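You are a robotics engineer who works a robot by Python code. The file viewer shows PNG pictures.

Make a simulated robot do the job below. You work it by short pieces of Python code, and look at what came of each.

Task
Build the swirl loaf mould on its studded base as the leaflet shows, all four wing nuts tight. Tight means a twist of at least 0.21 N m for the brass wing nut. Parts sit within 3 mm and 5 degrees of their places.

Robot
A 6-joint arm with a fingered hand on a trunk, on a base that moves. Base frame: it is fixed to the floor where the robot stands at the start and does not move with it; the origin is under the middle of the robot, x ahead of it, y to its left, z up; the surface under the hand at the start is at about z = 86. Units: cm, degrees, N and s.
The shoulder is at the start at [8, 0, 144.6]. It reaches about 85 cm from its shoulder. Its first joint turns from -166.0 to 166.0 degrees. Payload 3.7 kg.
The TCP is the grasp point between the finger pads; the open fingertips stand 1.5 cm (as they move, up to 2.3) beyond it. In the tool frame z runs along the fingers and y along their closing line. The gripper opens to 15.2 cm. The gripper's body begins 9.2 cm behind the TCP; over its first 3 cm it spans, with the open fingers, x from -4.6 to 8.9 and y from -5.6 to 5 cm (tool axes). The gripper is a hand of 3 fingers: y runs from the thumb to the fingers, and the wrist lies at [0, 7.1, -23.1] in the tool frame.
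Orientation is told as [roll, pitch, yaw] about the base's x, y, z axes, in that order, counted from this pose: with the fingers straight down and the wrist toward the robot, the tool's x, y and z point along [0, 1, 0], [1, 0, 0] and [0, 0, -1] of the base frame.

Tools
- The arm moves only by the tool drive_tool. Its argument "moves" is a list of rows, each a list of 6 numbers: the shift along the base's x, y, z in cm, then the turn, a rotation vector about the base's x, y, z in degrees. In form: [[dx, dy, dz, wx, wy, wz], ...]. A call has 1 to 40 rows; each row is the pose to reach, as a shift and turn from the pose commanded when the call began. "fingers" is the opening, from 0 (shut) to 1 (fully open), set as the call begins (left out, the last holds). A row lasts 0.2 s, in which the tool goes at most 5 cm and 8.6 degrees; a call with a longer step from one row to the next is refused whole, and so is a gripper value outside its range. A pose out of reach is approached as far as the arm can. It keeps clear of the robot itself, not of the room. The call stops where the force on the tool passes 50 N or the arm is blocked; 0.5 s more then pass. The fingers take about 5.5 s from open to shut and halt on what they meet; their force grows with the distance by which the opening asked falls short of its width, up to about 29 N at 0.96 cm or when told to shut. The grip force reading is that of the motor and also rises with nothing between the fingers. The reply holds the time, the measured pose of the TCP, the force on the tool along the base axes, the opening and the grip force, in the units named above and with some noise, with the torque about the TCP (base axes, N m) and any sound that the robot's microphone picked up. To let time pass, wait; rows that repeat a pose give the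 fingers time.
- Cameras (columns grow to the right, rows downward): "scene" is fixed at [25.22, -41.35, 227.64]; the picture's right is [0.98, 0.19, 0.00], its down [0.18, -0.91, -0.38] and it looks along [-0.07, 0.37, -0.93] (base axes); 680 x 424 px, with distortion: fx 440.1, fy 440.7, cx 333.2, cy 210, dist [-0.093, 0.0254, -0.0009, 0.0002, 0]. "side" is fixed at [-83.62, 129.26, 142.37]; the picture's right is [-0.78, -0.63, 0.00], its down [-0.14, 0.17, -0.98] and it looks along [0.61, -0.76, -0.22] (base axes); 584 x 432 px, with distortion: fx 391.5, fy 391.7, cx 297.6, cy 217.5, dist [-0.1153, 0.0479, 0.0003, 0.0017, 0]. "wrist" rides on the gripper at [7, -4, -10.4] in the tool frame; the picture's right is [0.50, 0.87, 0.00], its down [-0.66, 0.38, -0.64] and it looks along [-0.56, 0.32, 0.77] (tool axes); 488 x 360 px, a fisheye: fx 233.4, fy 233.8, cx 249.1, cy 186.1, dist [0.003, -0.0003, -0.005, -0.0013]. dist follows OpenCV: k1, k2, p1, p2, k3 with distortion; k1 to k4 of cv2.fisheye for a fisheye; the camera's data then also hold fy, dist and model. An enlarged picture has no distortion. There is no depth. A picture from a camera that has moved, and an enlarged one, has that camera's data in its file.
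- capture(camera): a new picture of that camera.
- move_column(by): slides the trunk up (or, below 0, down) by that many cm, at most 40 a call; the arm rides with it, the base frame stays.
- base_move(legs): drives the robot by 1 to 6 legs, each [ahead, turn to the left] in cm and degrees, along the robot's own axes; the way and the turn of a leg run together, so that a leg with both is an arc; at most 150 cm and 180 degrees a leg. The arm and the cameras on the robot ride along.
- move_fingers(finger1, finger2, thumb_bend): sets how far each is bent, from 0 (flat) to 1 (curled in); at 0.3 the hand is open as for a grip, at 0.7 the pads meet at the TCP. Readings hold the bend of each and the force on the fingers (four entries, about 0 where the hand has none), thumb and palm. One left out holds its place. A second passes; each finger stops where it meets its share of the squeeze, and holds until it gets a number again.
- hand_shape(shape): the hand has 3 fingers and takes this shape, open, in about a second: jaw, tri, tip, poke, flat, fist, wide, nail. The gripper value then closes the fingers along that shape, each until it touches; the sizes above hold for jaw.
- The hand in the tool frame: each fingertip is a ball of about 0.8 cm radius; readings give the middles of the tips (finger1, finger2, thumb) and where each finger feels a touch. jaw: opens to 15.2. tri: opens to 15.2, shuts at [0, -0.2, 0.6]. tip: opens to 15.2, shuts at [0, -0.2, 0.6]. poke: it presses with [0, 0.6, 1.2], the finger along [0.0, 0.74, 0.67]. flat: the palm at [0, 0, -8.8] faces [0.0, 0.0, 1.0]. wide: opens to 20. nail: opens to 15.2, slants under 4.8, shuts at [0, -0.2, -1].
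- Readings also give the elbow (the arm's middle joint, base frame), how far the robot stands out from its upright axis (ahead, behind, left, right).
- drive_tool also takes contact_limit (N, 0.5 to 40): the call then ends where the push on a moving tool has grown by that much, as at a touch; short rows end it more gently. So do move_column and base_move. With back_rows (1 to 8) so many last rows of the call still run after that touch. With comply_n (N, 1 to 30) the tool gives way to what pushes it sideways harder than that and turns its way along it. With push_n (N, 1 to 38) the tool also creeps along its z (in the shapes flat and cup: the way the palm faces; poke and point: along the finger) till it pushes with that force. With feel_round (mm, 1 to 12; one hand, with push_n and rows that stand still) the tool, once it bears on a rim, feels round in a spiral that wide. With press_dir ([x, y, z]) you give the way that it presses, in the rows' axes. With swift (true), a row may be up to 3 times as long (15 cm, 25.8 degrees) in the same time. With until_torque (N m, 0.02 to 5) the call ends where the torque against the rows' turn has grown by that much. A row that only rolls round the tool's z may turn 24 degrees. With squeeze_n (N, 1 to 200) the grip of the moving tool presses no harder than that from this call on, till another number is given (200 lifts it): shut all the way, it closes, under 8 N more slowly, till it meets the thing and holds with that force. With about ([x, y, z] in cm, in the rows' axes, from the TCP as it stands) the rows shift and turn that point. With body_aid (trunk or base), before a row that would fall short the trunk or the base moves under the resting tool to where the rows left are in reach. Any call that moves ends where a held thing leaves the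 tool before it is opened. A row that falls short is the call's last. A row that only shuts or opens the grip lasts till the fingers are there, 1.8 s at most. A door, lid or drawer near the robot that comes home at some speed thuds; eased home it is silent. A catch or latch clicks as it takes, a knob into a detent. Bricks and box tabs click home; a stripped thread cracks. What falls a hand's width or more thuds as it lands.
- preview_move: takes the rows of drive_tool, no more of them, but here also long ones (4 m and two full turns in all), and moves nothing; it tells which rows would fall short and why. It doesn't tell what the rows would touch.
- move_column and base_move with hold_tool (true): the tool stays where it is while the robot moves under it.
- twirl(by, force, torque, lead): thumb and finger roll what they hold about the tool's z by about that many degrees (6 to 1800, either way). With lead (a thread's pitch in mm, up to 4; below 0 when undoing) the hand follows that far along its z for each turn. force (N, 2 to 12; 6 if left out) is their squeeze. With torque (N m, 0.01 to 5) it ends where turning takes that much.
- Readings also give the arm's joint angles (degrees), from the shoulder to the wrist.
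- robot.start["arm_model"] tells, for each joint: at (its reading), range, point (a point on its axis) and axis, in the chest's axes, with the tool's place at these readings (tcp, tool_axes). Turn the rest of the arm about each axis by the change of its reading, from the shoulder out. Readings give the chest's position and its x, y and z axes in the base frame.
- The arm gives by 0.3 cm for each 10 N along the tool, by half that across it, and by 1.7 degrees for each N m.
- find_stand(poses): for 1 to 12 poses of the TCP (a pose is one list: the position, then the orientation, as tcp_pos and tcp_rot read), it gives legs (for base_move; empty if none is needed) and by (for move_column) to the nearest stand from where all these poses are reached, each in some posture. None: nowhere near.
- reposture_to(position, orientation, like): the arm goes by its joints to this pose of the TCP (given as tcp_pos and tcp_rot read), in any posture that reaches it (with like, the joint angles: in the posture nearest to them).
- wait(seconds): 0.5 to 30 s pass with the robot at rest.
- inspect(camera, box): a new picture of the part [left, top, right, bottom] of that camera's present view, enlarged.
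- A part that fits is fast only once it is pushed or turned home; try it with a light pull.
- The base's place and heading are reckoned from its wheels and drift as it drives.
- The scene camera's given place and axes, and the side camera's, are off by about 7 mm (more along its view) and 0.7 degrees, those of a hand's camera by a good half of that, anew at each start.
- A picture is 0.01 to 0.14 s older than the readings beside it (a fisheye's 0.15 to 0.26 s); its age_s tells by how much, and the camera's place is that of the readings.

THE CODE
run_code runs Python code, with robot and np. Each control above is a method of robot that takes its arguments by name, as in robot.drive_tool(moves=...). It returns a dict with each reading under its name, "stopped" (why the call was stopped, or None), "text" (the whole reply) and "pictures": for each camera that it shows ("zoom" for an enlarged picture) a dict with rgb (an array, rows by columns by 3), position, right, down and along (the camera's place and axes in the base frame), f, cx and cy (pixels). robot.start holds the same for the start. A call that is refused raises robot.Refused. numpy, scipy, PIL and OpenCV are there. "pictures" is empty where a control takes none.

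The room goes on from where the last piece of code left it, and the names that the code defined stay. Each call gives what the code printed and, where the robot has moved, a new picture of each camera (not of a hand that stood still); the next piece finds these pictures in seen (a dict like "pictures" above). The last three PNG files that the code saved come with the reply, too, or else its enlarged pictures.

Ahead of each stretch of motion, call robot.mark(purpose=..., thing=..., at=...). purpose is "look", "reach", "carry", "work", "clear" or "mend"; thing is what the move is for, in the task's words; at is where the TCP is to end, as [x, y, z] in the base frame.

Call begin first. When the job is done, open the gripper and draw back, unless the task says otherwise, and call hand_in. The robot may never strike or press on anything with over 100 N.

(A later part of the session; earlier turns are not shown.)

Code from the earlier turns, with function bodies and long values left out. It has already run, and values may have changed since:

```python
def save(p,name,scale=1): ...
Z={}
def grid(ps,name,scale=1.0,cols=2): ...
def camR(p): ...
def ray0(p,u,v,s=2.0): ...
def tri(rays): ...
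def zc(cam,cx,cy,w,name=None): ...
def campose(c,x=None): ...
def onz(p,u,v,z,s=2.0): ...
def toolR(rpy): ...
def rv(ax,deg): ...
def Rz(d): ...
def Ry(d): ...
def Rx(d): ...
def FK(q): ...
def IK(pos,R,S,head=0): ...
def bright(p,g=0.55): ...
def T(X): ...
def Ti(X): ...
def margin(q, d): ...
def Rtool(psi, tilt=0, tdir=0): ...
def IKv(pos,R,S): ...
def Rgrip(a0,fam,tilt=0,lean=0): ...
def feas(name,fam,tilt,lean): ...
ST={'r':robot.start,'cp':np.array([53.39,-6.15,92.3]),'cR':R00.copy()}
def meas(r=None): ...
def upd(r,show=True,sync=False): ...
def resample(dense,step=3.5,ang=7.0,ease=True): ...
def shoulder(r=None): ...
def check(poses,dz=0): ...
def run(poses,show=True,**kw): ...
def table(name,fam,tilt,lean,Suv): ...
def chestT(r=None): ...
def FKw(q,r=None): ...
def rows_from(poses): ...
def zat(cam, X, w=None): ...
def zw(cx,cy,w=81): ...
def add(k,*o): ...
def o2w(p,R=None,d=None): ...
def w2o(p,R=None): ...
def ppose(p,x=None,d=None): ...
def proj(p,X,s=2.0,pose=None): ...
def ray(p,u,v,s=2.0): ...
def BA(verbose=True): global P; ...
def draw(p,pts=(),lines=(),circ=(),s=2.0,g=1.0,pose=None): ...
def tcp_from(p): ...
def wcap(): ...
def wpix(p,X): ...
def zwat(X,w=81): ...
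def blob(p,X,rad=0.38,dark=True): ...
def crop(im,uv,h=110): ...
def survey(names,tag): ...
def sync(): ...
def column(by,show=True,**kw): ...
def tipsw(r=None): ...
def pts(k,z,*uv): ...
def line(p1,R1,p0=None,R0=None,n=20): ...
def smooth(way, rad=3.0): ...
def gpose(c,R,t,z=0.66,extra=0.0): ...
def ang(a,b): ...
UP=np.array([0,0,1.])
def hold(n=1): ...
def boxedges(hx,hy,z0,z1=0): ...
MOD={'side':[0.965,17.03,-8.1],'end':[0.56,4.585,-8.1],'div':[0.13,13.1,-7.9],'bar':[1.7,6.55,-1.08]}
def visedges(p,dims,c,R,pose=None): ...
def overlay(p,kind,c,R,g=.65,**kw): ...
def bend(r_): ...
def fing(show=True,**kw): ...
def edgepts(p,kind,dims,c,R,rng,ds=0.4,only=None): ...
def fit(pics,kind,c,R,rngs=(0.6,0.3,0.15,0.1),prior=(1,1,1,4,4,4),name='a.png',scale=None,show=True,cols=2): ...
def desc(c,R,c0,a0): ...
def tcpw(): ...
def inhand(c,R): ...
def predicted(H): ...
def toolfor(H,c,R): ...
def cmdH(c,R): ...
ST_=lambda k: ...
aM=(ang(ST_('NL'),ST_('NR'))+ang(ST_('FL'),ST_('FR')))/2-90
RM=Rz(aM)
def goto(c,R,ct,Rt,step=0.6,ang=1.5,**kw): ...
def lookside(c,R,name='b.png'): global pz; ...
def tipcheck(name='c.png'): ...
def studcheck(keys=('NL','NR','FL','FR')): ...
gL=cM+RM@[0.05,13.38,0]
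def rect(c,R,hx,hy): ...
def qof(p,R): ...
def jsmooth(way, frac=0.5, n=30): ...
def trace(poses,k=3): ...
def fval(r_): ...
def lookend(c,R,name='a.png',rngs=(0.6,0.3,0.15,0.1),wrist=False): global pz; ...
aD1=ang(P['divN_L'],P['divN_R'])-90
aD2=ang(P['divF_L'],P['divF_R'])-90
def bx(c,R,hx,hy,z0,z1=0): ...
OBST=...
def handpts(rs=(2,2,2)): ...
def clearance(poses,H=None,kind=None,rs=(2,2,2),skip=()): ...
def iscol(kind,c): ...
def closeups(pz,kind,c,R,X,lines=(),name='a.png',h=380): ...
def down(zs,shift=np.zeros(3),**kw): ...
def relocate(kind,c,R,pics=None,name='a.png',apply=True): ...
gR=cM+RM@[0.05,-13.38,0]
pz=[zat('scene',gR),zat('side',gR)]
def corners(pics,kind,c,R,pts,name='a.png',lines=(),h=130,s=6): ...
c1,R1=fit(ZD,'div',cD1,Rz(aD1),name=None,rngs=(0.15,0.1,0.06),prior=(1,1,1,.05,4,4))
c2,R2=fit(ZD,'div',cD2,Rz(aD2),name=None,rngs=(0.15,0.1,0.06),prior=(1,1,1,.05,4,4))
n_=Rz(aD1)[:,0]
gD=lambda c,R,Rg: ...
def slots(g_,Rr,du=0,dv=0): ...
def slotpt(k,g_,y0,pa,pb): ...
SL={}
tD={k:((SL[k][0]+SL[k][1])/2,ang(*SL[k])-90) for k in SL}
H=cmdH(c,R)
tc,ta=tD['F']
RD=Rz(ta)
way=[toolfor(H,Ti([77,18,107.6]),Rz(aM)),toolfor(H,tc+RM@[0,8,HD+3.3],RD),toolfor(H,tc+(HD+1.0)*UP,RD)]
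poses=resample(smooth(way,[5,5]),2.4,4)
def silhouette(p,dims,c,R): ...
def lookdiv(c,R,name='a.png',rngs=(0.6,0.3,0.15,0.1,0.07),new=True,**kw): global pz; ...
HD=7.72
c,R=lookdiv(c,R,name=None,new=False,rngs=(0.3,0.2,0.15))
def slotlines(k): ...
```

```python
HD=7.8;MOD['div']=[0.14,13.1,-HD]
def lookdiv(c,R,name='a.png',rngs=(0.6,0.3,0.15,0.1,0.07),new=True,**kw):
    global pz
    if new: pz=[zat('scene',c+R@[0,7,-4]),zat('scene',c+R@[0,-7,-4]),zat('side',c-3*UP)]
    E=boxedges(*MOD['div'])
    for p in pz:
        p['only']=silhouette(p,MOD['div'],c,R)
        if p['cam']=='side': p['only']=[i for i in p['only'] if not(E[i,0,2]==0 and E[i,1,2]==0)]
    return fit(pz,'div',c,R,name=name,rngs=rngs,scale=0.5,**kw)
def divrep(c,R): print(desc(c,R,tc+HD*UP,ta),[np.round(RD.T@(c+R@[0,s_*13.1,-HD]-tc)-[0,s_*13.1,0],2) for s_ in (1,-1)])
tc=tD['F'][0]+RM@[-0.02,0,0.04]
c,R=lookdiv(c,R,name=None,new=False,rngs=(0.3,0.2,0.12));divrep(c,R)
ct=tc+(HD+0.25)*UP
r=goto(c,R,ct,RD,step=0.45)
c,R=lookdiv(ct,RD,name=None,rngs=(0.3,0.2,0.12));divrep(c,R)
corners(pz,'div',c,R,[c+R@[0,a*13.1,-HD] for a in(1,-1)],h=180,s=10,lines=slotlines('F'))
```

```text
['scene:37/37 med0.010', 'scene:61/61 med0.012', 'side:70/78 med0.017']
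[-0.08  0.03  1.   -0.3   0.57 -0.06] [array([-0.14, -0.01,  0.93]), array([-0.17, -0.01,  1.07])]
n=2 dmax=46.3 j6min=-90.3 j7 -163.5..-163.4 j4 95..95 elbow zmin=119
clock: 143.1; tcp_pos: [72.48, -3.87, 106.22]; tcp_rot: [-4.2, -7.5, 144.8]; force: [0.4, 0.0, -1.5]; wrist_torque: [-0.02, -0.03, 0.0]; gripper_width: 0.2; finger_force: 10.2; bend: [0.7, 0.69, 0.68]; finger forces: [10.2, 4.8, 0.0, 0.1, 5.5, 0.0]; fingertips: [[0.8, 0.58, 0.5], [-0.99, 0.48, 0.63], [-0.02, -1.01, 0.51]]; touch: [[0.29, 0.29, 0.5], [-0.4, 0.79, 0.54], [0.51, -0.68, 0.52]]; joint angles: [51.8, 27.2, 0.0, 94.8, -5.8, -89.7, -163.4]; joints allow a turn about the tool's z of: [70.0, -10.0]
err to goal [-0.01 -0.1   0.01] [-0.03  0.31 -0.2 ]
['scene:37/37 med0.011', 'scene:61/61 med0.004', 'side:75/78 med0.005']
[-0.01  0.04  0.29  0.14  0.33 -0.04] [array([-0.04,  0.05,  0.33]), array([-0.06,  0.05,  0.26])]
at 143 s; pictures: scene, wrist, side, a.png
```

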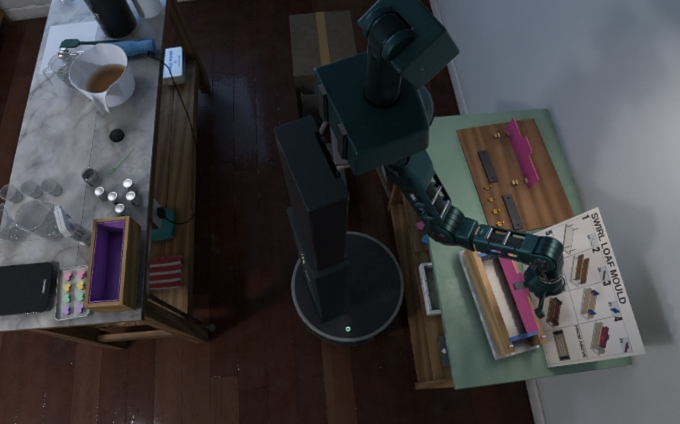

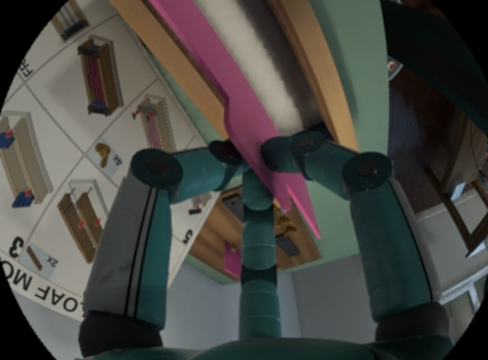

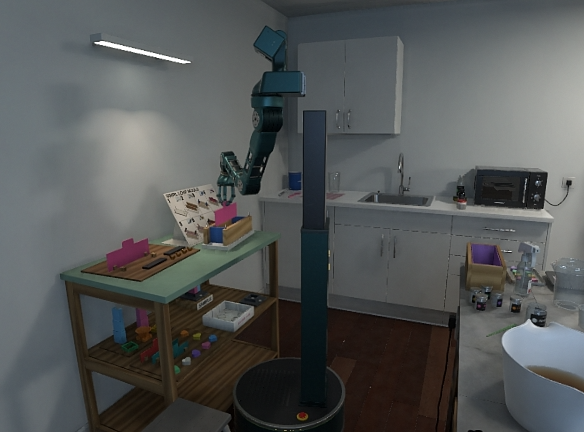

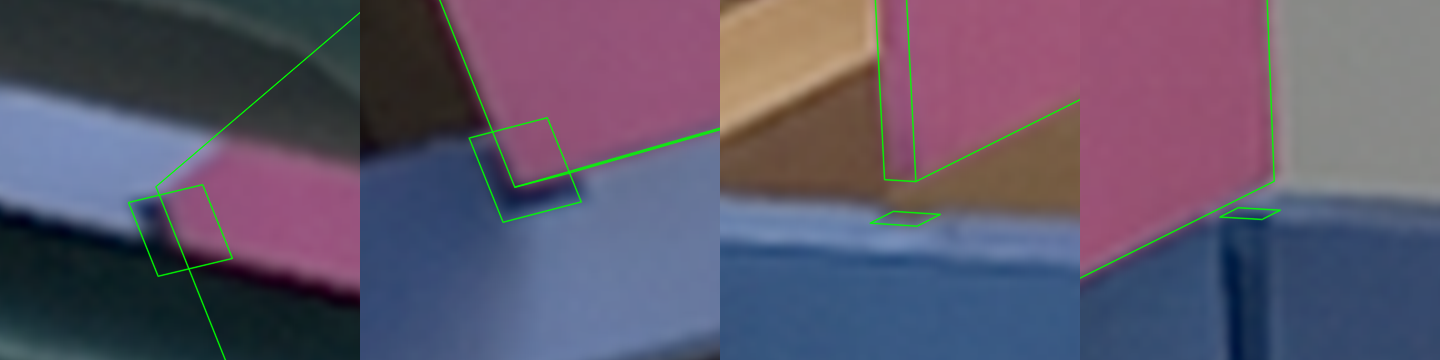

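```python
H=inhand(c,R)
r=down([0.08,0.2,0.35,0.5,0.7,0.95,1.3],RD@[0.045,-0.02,0],contact_limit=1.8)
cpred,Rpred=predicted(H)
pz=[zat('scene',cpred+R@[0,7,-4]),zat('scene',cpred+R@[0,-7,-4]),zat('side',cpred-3*UP)]
divrep(cpred,Rpred)
corners(pz,'div',cpred,Rpred,[SL['F'][0],SL['F'][1],cpred+Rpred@[0,13.1,0],cpred+Rpred@[0,-13.1,0]],h=180,s=8,lines=slotlines('F'))
```

```text
n=7 dmax=46.9 j6min=-89.3 j7 -163.3..-163.1 j4 93..95 elbow zmin=119
clock: 145.0; tcp_pos: [72.62, -3.79, 105.02]; tcp_rot: [-4.3, -7.1, 145.0]; force: [0.1, 0.0, -0.9]; wrist_torque: [0.01, 0.02, 0.0]; gripper_width: 0.2; finger_force: 10.4; bend: [0.7, 0.69, 0.68]; finger forces: [10.2, 4.7, 0.0, 0.0, 5.5, 0.0]; fingertips: [[0.8, 0.58, 0.5], [-0.99, 0.48, 0.63], [-0.02, -1.01, 0.51]]; touch: [[0.4, 0.23, 0.52], [-0.43, 0.86, 0.62], [0.52, -0.73, 0.55]]; joint angles: [51.9, 26.1, 0.0, 93.5, -5.5, -87.0, -163.1]; joints allow a turn about the tool's z of: [70.0, -10.0]
err to goal [ 0.08 -0.02  0.11] [-0.18 -0.08 -0.01]
[ 0.1   0.09 -1.04  0.3  -0.08  0.06] [array([ 0.1 ,  0.13, -0.97]), array([ 0.13,  0.13, -1.1 ])]
at 145 s; pictures: scene, wrist, side, a.png
```

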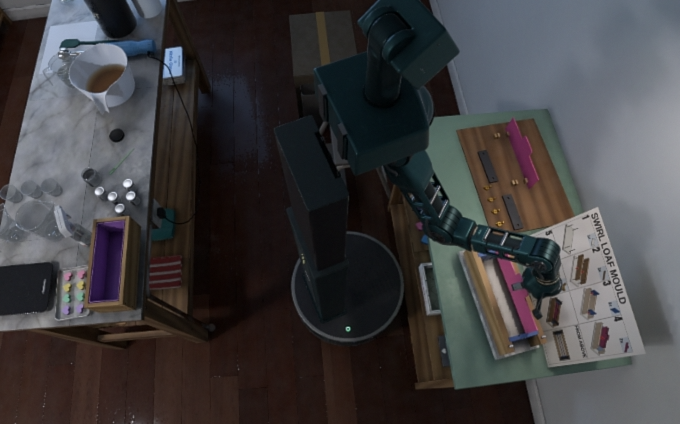

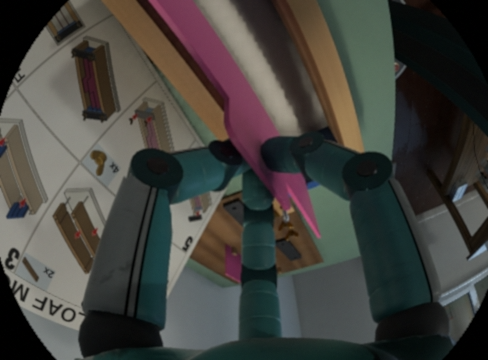

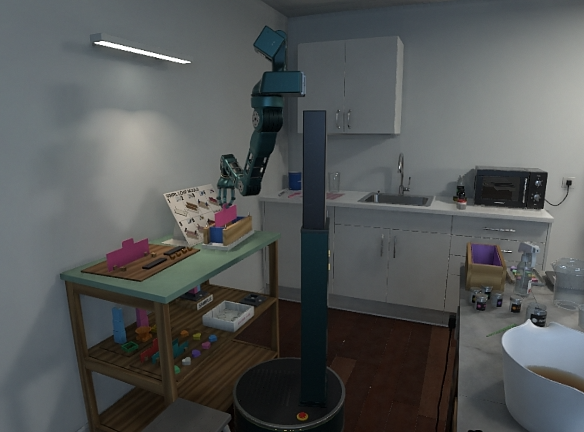

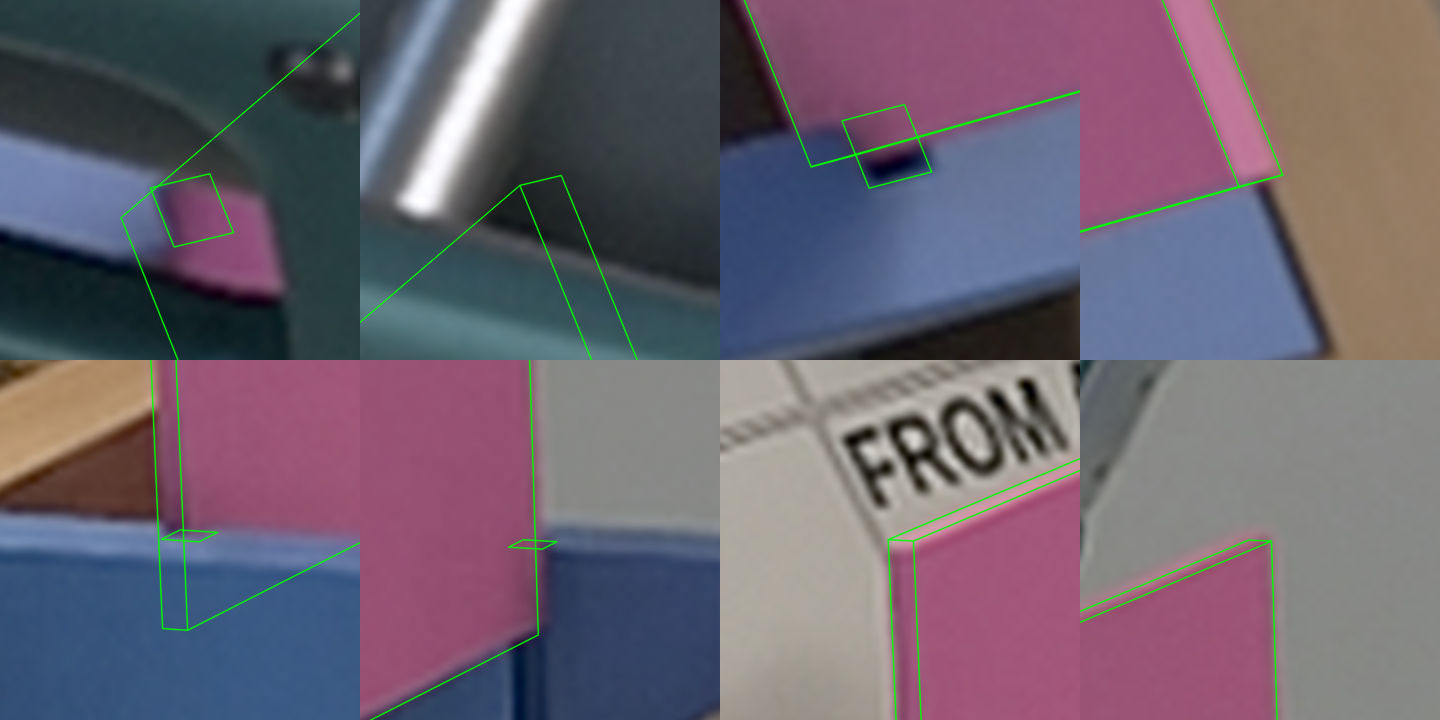

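```python
zs=list(np.arange(0.35,6.4,0.45))+[6.55,6.8,6.98,7.1]
r=down(zs,RD@[-0.06,-0.06,0],contact_limit=2.5)
cpred,Rpred=predicted(H);divrep(cpred,Rpred)
pz=[zat('scene',cpred+R@[0,7,-2]),zat('scene',cpred+R@[0,-7,-2]),zat('side',cpred)]
grid(pz,'a.png',1.1)
```

```text
n=18 dmax=50.2 j6min=-86.4 j7 -163.2..-161.9 j4 83..93 elbow zmin=118
clock: 149.4; tcp_pos: [72.47, -3.94, 97.82]; tcp_rot: [-4.3, -7.1, 145.0]; force: [0.1, 0.2, 1.1]; wrist_torque: [0.01, -0.03, 0.03]; gripper_width: 0.19; finger_force: 10.2; bend: [0.7, 0.69, 0.68]; finger forces: [10.5, 4.9, 0.0, 0.0, 5.6, 0.0]; fingertips: [[0.8, 0.58, 0.5], [-0.99, 0.48, 0.63], [-0.02, -1.01, 0.51]]; touch: [[0.45, 0.13, 0.52], [-0.4, 0.8, 0.68], [0.48, -0.7, 0.52]]; joint angles: [52.1, 23.0, 0.0, 82.9, -5.6, -73.3, -161.9]; joints allow a turn about the tool's z of: [110.0, -10.0]; stopped in row 18: the force on the tool changed by as much as was asked; the commanded pose now lies on the row's line, as far along as the tool got
err to goal [-0.04 -0.1   0.01] [-0.18 -0.08 -0.01]
[-0.07 -0.06 -7.95  0.17 -0.07 -0.04] [array([-0.05, -0.04, -7.91]), array([-0.07, -0.04, -7.99])]
at 149 s; pictures: scene, wrist, side, a.png
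```

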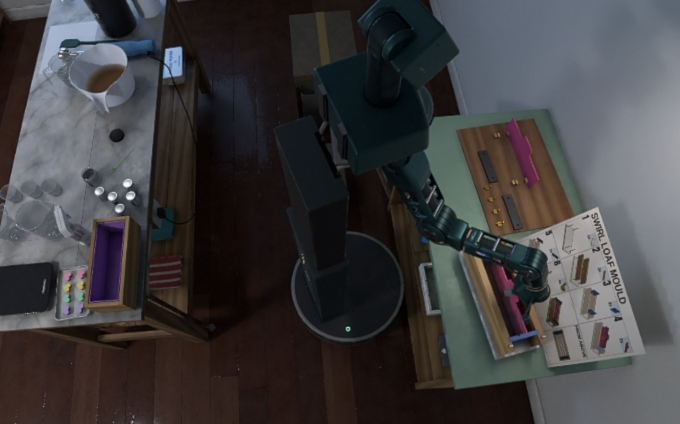

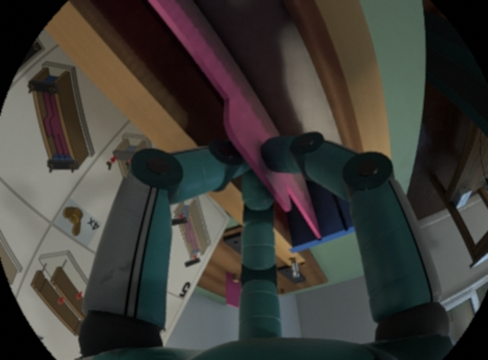

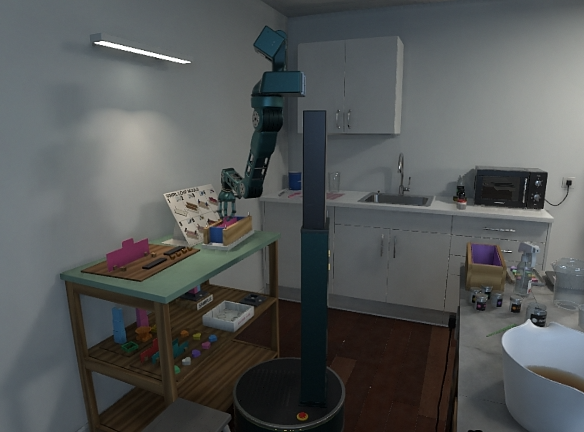

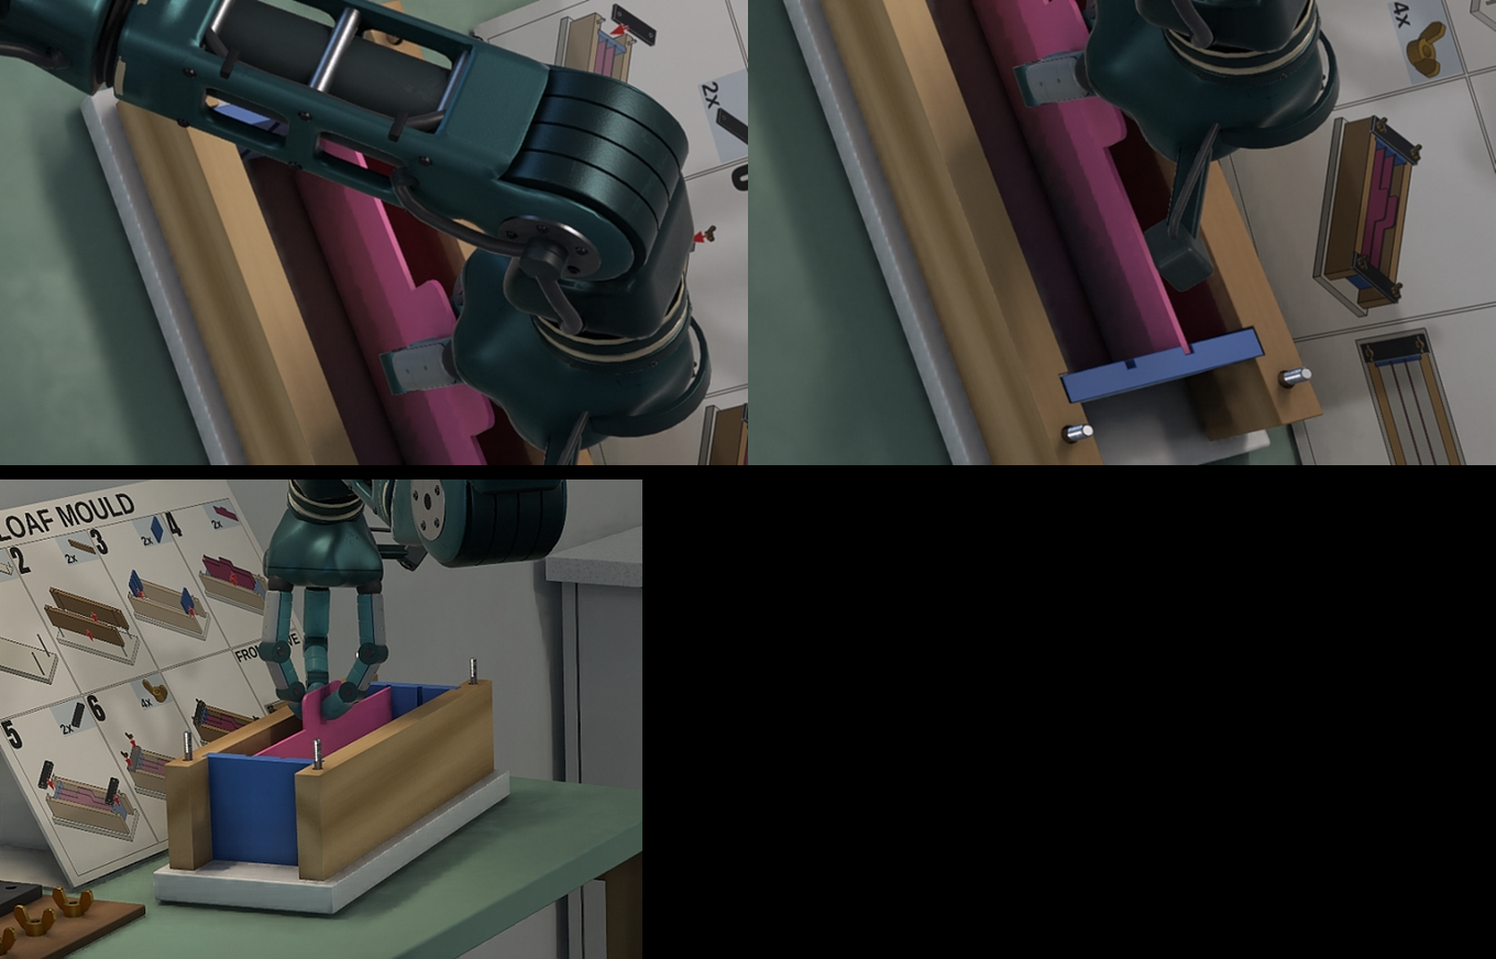

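```python
robot.mark(purpose='clear',thing='first divider',at=(ST['cp']+7*UP).tolist())
r=run(hold(1),fingers=fval(2.1))
cd=tD['F'][0]-0.15*UP;OBST['pF']=bx(cd,RM,.14,13.1,-7.8);OBST['pFt']=bx(cd,RM,.14,3.6,0,2.8)
S0=o2w(shoulder()[0]);zz=np.arange(124,149,4.);S=np.array([[S0[0],S0[1],z] for z in zz]);print(zz)
for lean in (10,13,16,20):
    Rg=Rgrip(aD2+0.5,120,0,lean);R1_=Rgrip(aM+.5,120,0,lean)
    print(lean,*[np.round(IKv(p,R_,S)[0]).astype(int) for p,R_ in ((c2+2*UP+.2*n_,Rg),(c2+6*UP+.7*n_,Rg),(tD['N'][0]+12.5*UP,R1_),(tD['N'][0]+1.7*UP,R1_))])
    for rr in (1.05,1.5): clearance([w2o(tD['N'][0]+1.25*UP-R1_@[0,0,.6]+.25*RM[:,0],R1_)],rs=(rr,)*3,skip=('pF','sN','sF'))
```

```text
clock: 150.6; tcp_pos: [72.5, -3.77, 97.85]; tcp_rot: [-4.3, -7.1, 145.0]; force: [0.3, 0.3, -0.3]; mean force: [0.11, -0.08, 0.58]; wrist_torque: [0.03, 0.02, -0.02]; gripper_width: 2.66; finger_force: 0.0; bend: [0.63, 0.63, 0.63]; finger forces: [0.0, 0.1, 0.0, 0.1, 0.0, 0.0]; fingertips: [[1.91, 1.1, 0.59], [-1.77, 1.09, 0.67], [-0.02, -2.12, 0.56]]; joint angles: [52.0, 23.0, 0.0, 83.0, -5.7, -73.4, -161.8]; joints allow a turn about the tool's z of: [110.0, -10.0]
err to goal [0.03 0.17 0.03] [0. 0. 0.]
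[124. 128. 132. 136. 140. 144. 148.]
10 [  2   0  -3  -7 -13 -20 -28] [  1   0  -2  -5 -10 -15 -22] [-18 -14  -9  -3   4   5   6] [-5  2  5  6  6  6  7]
clearance {'pFt': (0.18, 0)}
clearance {'pFt': (-0.05, 0)}
13 [  4   2  -1  -5 -11 -18 -26] [  3   2   0  -3  -7 -13 -20] [-19 -14  -9  -4   3   6   6] [-5  1  6  6  6  6  6]
clearance {'pFt': (0.11, 0)}
clearance {'pFt': (-0.13, 0)}
16 [  6   4   1  -3  -9 -16 -24] [  5   4   2  -1  -6 -11 -18] [-19 -15 -10  -4   2   7   6] [-6  0  6  7  6  6  6]
clearance {'pFt': (0.06, 0)}
clearance {'pFt': (-0.18, 0)}
20 [  9   7   4  -1  -7 -14 -22] [  7   6   4   1  -3  -9 -16] [-19 -15 -11  -5   1   7   7] [-7 -1  5  7  6  6  5]
clearance {'pFt': (0.04, 0)}
clearance {'pFt': (-0.19, 0)}
at 151 s; pictures: scene, wrist, side
```

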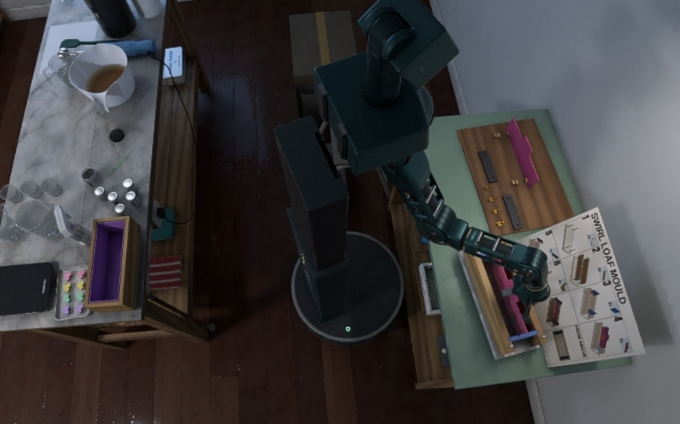

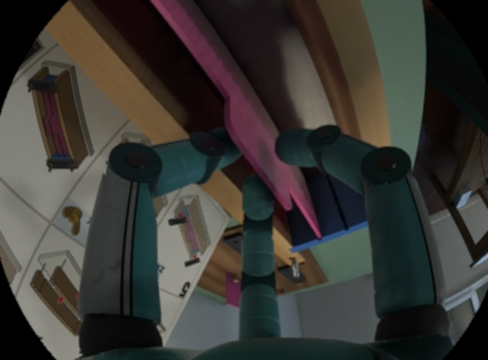

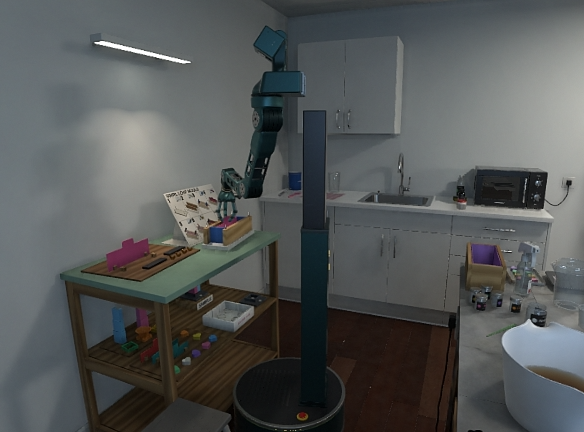

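```python
Rg=Rgrip(aD2+0.5,120,3,16);n_=Rz(aD2)[:,0]
g=w2o(c2+R2@[0,0,1.45]-Rg@[0,0,.6]+(0.22-0.18-0.15)*n_,Rg)
cp,cR=ST['cp'],ST['cR']
way=[(cp+7*UP+RM@[0.3,0,0],cR),w2o(Ti([78,0,110]),Rgrip(aM,120,2,12)),(g[0]+(3.4+21)*UP+0.45*n_,g[1])]
poses=resample(smooth(way,[3,10]),3.8,7);assert check(poses);clearance(poses[1:],rs=(2.2,)*3);check([g],-21)
robot.mark(purpose='reach',thing='second divider',at=g[0].tolist())
r=run(poses,show=False);print(r['stopped'])
r=column(-21)
tipcheck()
pw=zw(258,150,200);save(overlay(pw,'div',c2,R2,circ=[(t,.8) for t in tipsw()]),'a.png',.7)
print([Rz(-aD2)@(t-c2) for t in tipsw()])
Z['gL']=zat('scene',gL);Z['gR']=zat('scene',gR)
grid([crop(draw(Z[k],lines=slotlines('N')+slotlines('F'),s=8,g=.8),proj(Z[k],g_,8),300) for k,g_ in(('gL',gL),('gR',gR))],'b.png',1,2)
```

```text
n=19 dmax=58.1 j6min=-105.4 j7 -162.6..-105.5 j4 48..99 elbow zmin=118
clearance {'sF': (3.95, 0), 'pF': (4.18, 0), 'pFt': (1.65, 0)}
n=1 dmax=58.0 j6min=-94.6 j7 -104.1..-104.1 j4 48..48 elbow zmin=114
None
clock: 158.0; tcp_pos: [76.62, 50.08, 100.03]; tcp_rot: [-10.8, -12.1, 142.8]; force: [-1.0, -0.6, -0.3]; wrist_torque: [0.01, 0.0, 0.0]; gripper_width: 2.67; finger_force: 0.0; bend: [0.63, 0.63, 0.63]; finger forces: [0.0, 0.1, 0.0, 0.0, 0.1, 0.0]; fingertips: [[1.91, 1.1, 0.59], [-1.89, 1.03, 0.53], [-0.02, -2.12, 0.56]]; joint angles: [-6.4, 66.2, 0.0, 47.9, -25.3, -97.4, -105.2]
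[array([-1.87,  0.29,  4.89]), array([1.41, 2.06, 5.63]), array([ 1.45, -1.45,  4.59])]
at 158 s; pictures: scene, wrist, side, c.png, a.png, b.png
```

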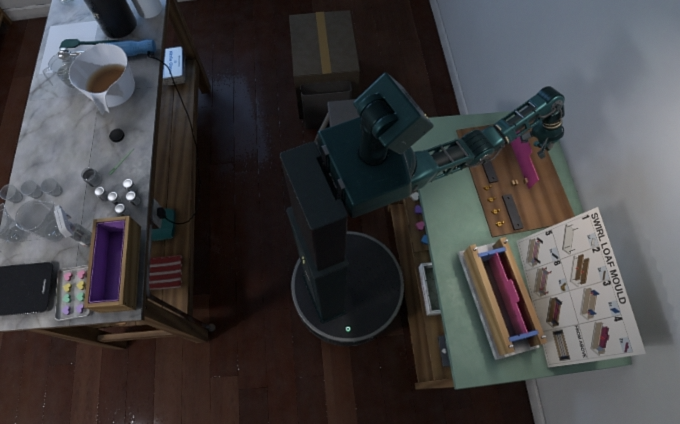

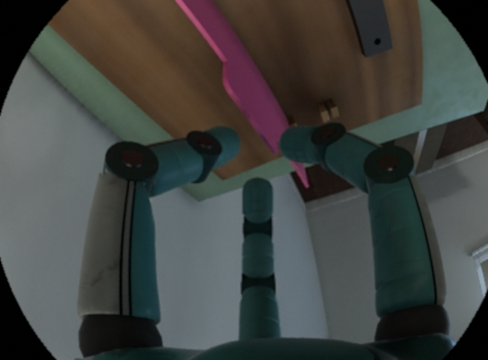

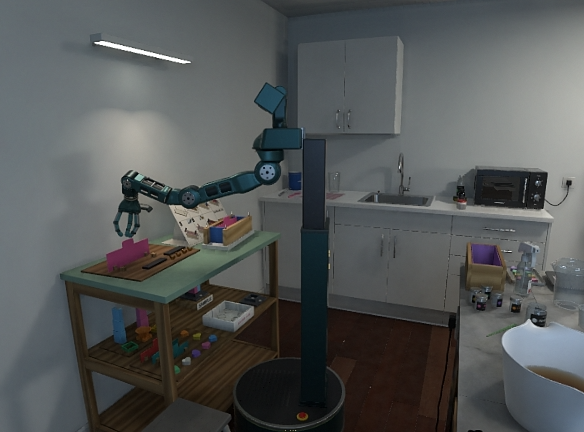

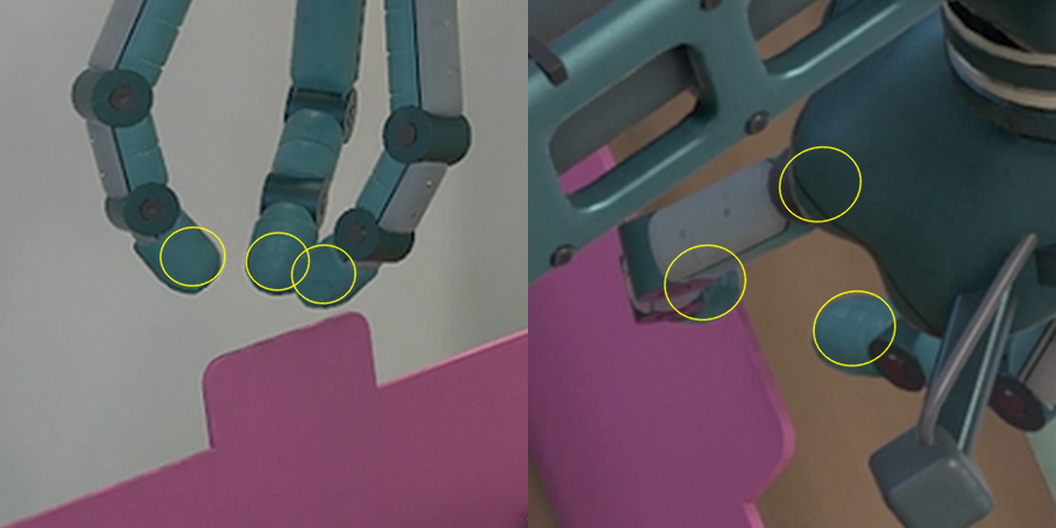

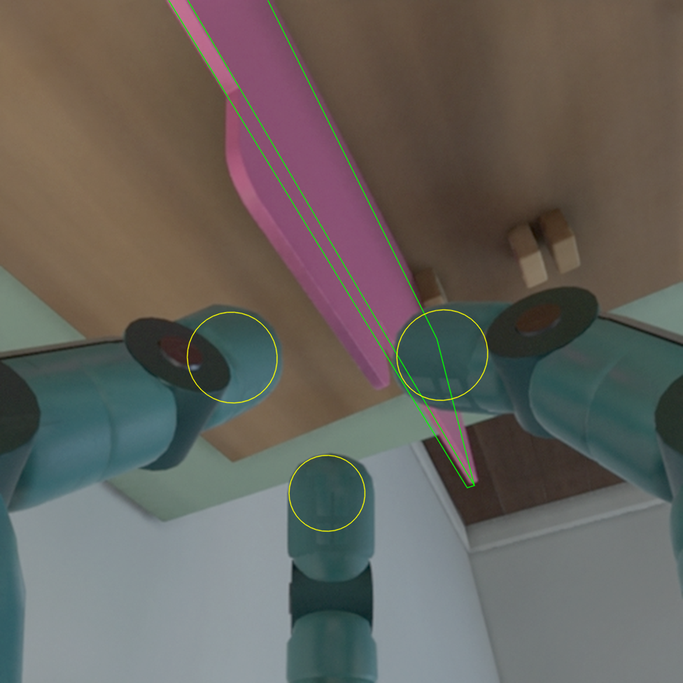

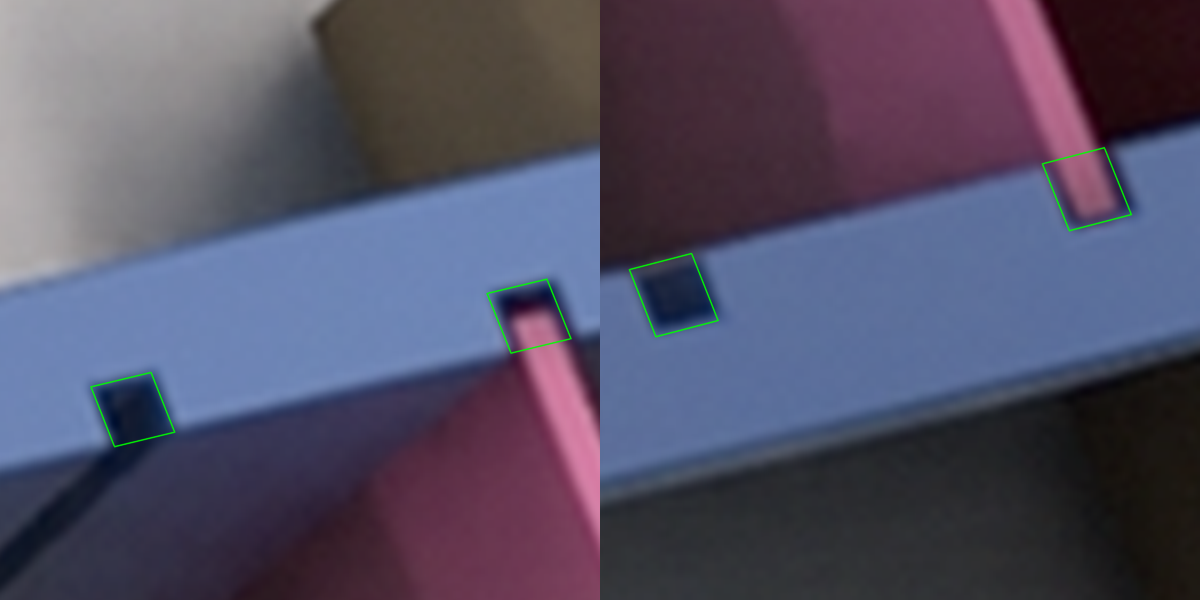

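```python
g=(g[0]+Rz(aD2)@[0.05,-0.2,0],g[1])
poses=resample(smooth([(g[0]+1.2*UP+0.4*n_,g[1]),g],0.6),0.9,3);assert check(poses)
r=run(poses,show=False)
tp=[Rz(-aD2)@(t-c2) for t in tipsw()];print(r['stopped'],r['finger forces'],tp)
if not r['stopped'] and max(r['finger forces'])<0.5:
    r=fing(finger1=0.745,finger2=0.685,thumb_bend=0.685)
    c,R=lookdiv(c2,R2,rngs=(0.5,0.3,0.15,0.1));print(desc(c,R,c2,aD2))
```

```text
n=6 dmax=58.0 j6min=-97.2 j7 -105.5..-104.5 j4 48..49 elbow zmin=114
None [0.0, 0.0, 0.0, 0.0, 0.0, 0.1] [array([-2.15, -0.05,  1.38]), array([1.13, 1.72, 2.13]), array([ 1.16, -1.79,  1.09])]
clock: 160.8; tcp_pos: [76.34, 49.69, 96.64]; tcp_rot: [-10.8, -12.2, 142.9]; force: [-0.5, 0.2, -0.4]; mean force: [-0.05, -0.06, -0.1]; wrist_torque: [0.01, 0.02, -0.01]; gripper_width: 0.35; finger_force: 6.7; bend: [0.7, 0.67, 0.69]; finger forces: [6.7, 3.7, 0.1, 0.0, 3.0, 0.0]; fingertips: [[0.82, 0.37, 0.47], [-1.1, 0.67, 0.68], [0.05, -1.21, 0.75]]; touch: [[0.29, 0.09, 0.47], [-0.62, 1.0, 0.62], [0.66, -0.85, 0.68]]; joint angles: [-6.4, 62.3, 0.0, 48.6, -25.1, -94.5, -103.9]
['scene:28/32 med0.006', 'scene:61/65 med0.007', 'side:71/72 med0.012']
[-0.22  0.    0.05  0.17  0.44  0.08]
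at 161 s; pictures: scene, wrist, side, a.png
```

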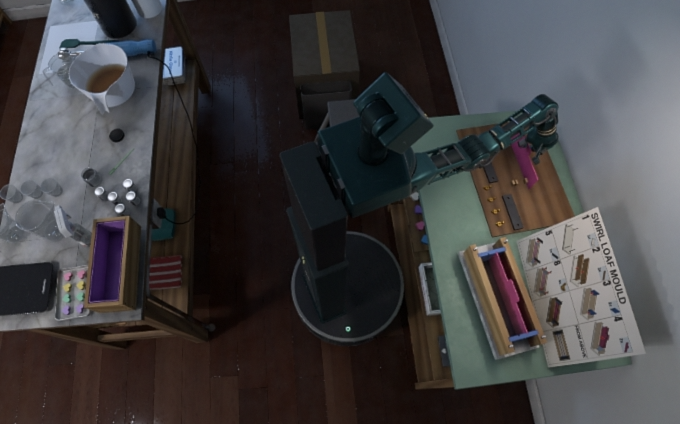

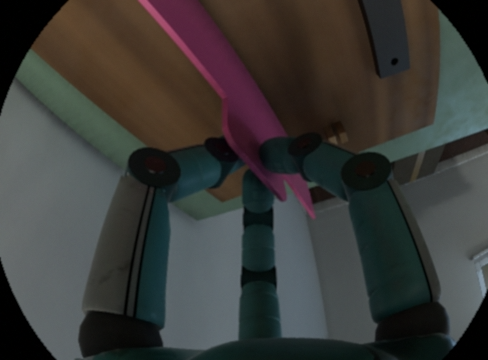

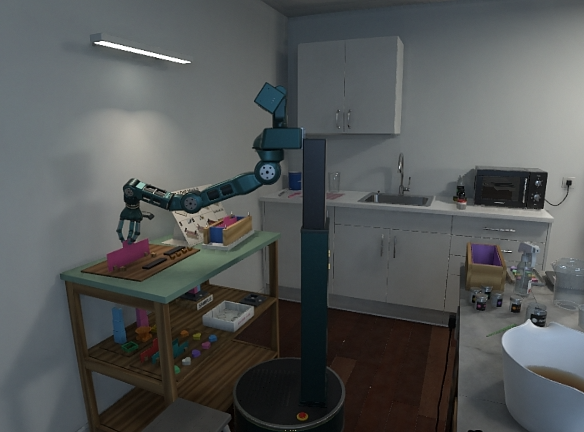

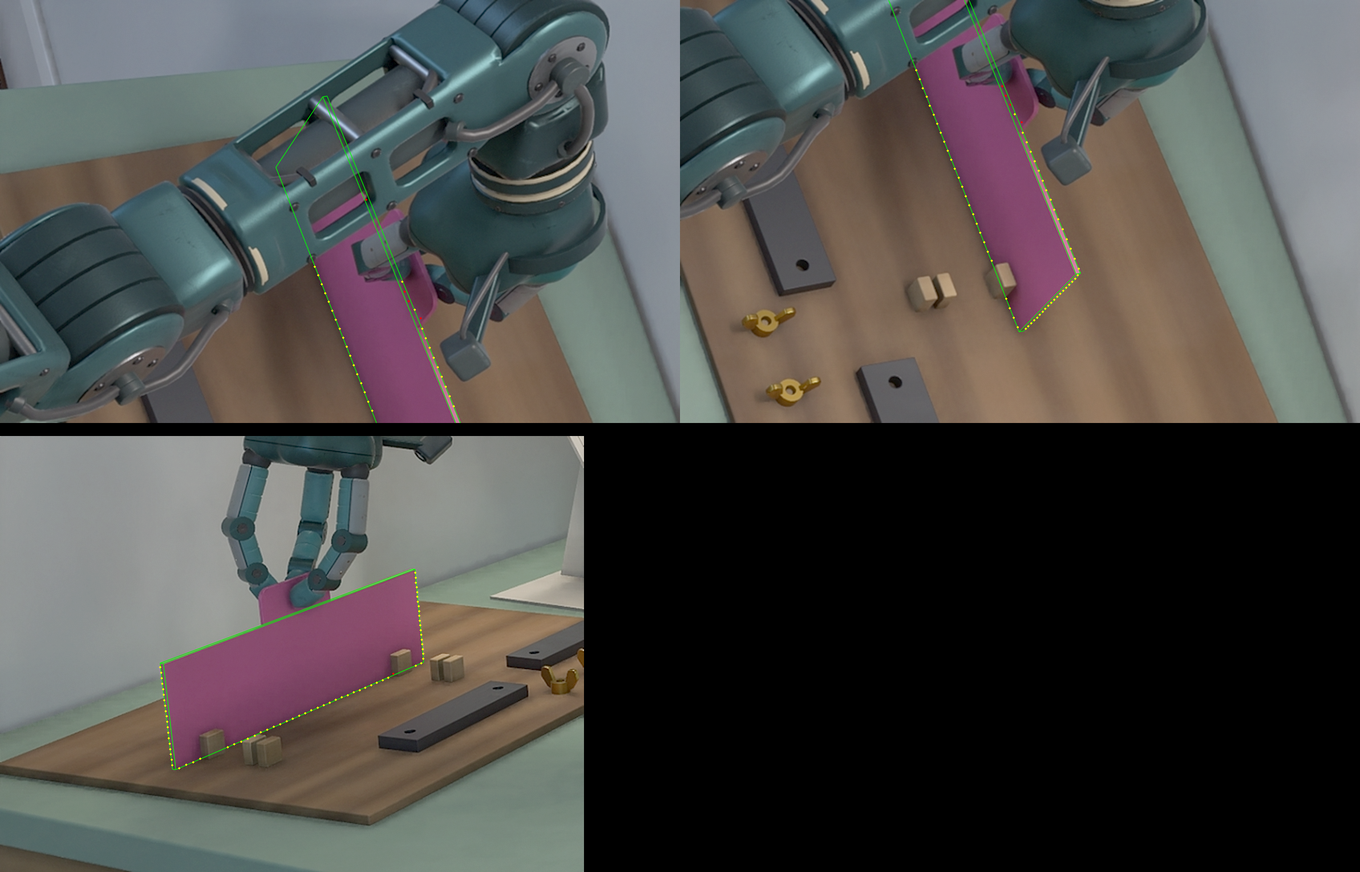

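```python
H=inhand(c,R);tc=tD['N'][0]+RM@[-0.02,0,0.04];ta=tD['N'][1];RD=Rz(ta)
robot.mark(purpose='carry',thing='second divider',at=toolfor(H,tc-0.15*UP,RD)[0].tolist())
del OBST['d2'],OBST['d2t']
r=column(20.8)
c,R=lookdiv(*predicted(H),rngs=(1.2,0.8,0.5,0.3,0.15,0.1),name='b.png');d_=desc(c,R,c2,aD2);print(d_)
H=cmdH(c,R)
way=[toolfor(H,Ti([72,5,111]),RD),toolfor(H,tc+RM@[-0.3,4,HD+4.0],RD),toolfor(H,tc+(HD+1.0)*UP,RD)]
poses=resample(smooth(way,[8,4]),2.5,4);ok=check(poses);clearance(poses,H,'div',rs=(1,1,1))
if ok and np.abs(d_[3:]).max()<8 and abs(d_[2]-20.8)<0.5:
    r=run(poses)
    c,R=lookdiv(*predicted(H),rngs=(1.2,0.8,0.5,0.3,0.15,0.1));divrep(c,R)
```

```text
clock: 163.8; tcp_pos: [76.37, 49.71, 117.25]; tcp_rot: [-10.9, -12.3, 142.8]; force: [0.1, -0.5, -0.2]; wrist_torque: [-0.01, 0.02, 0.02]; gripper_width: 0.35; finger_force: 7.1; bend: [0.7, 0.68, 0.68]; finger forces: [7.1, 3.9, 0.0, 0.1, 3.5, 0.1]; fingertips: [[0.84, 0.45, 0.5], [-1.13, 0.62, 0.61], [0.05, -1.21, 0.75]]; touch: [[0.38, 0.22, 0.51], [-0.52, 0.84, 0.62], [0.59, -0.88, 0.57]]; joint angles: [-6.3, 62.3, 0.0, 48.8, -25.1, -94.6, -104.0]
['scene:32/32 med0.006', 'scene:67/70 med0.003', 'side:78/78 med0.004']
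[-0.42  0.12 20.83  0.71  0.77  1.47]
n=26 dmax=57.1 j6min=-114.0 j7 -164.3..-105.9 j4 54..118 elbow zmin=117
clearance {'FL': (3.46, 16), 'pFt': (2.12, 20), 'endL': (1.04, 25), 'pF': (2.77, 25), 'NL': (3.31, 23), 'sN': (2.88, 25), 'endR': (1.04, 25), 'NR': (3.87, 25)}
clock: 169.3; tcp_pos: [69.94, -5.2, 107.34]; tcp_rot: [-10.9, -11.3, 144.7]; force: [-0.1, -0.2, -1.5]; wrist_torque: [-0.01, 0.01, 0.0]; gripper_width: 0.35; finger_force: 7.1; bend: [0.7, 0.68, 0.68]; finger forces: [7.1, 3.8, 0.0, 0.1, 3.5, 0.0]; fingertips: [[0.84, 0.45, 0.5], [-1.05, 0.58, 0.64], [0.05, -1.21, 0.75]]; touch: [[0.3, 0.12, 0.52], [-0.49, 0.94, 0.61], [0.56, -0.95, 0.58]]; joint angles: [59.0, 26.6, 0.0, 98.5, 3.7, -95.0, -164.2]; joints allow a turn about the tool's z of: [60.0, -10.0]
err to goal [-0.04  0.05  0.07] [-0.11  0.14 -0.01]
['scene:17/19 med0.003', 'scene:56/56 med0.007', 'side:76/77 med0.007']
[ 0.03 -0.15  0.98 -0.01  1.01  0.43] [array([-0.2 , -0.15,  0.98]), array([-0.01, -0.15,  0.98])]
at 169 s; pictures: scene, wrist, side, b.png, a.png
```

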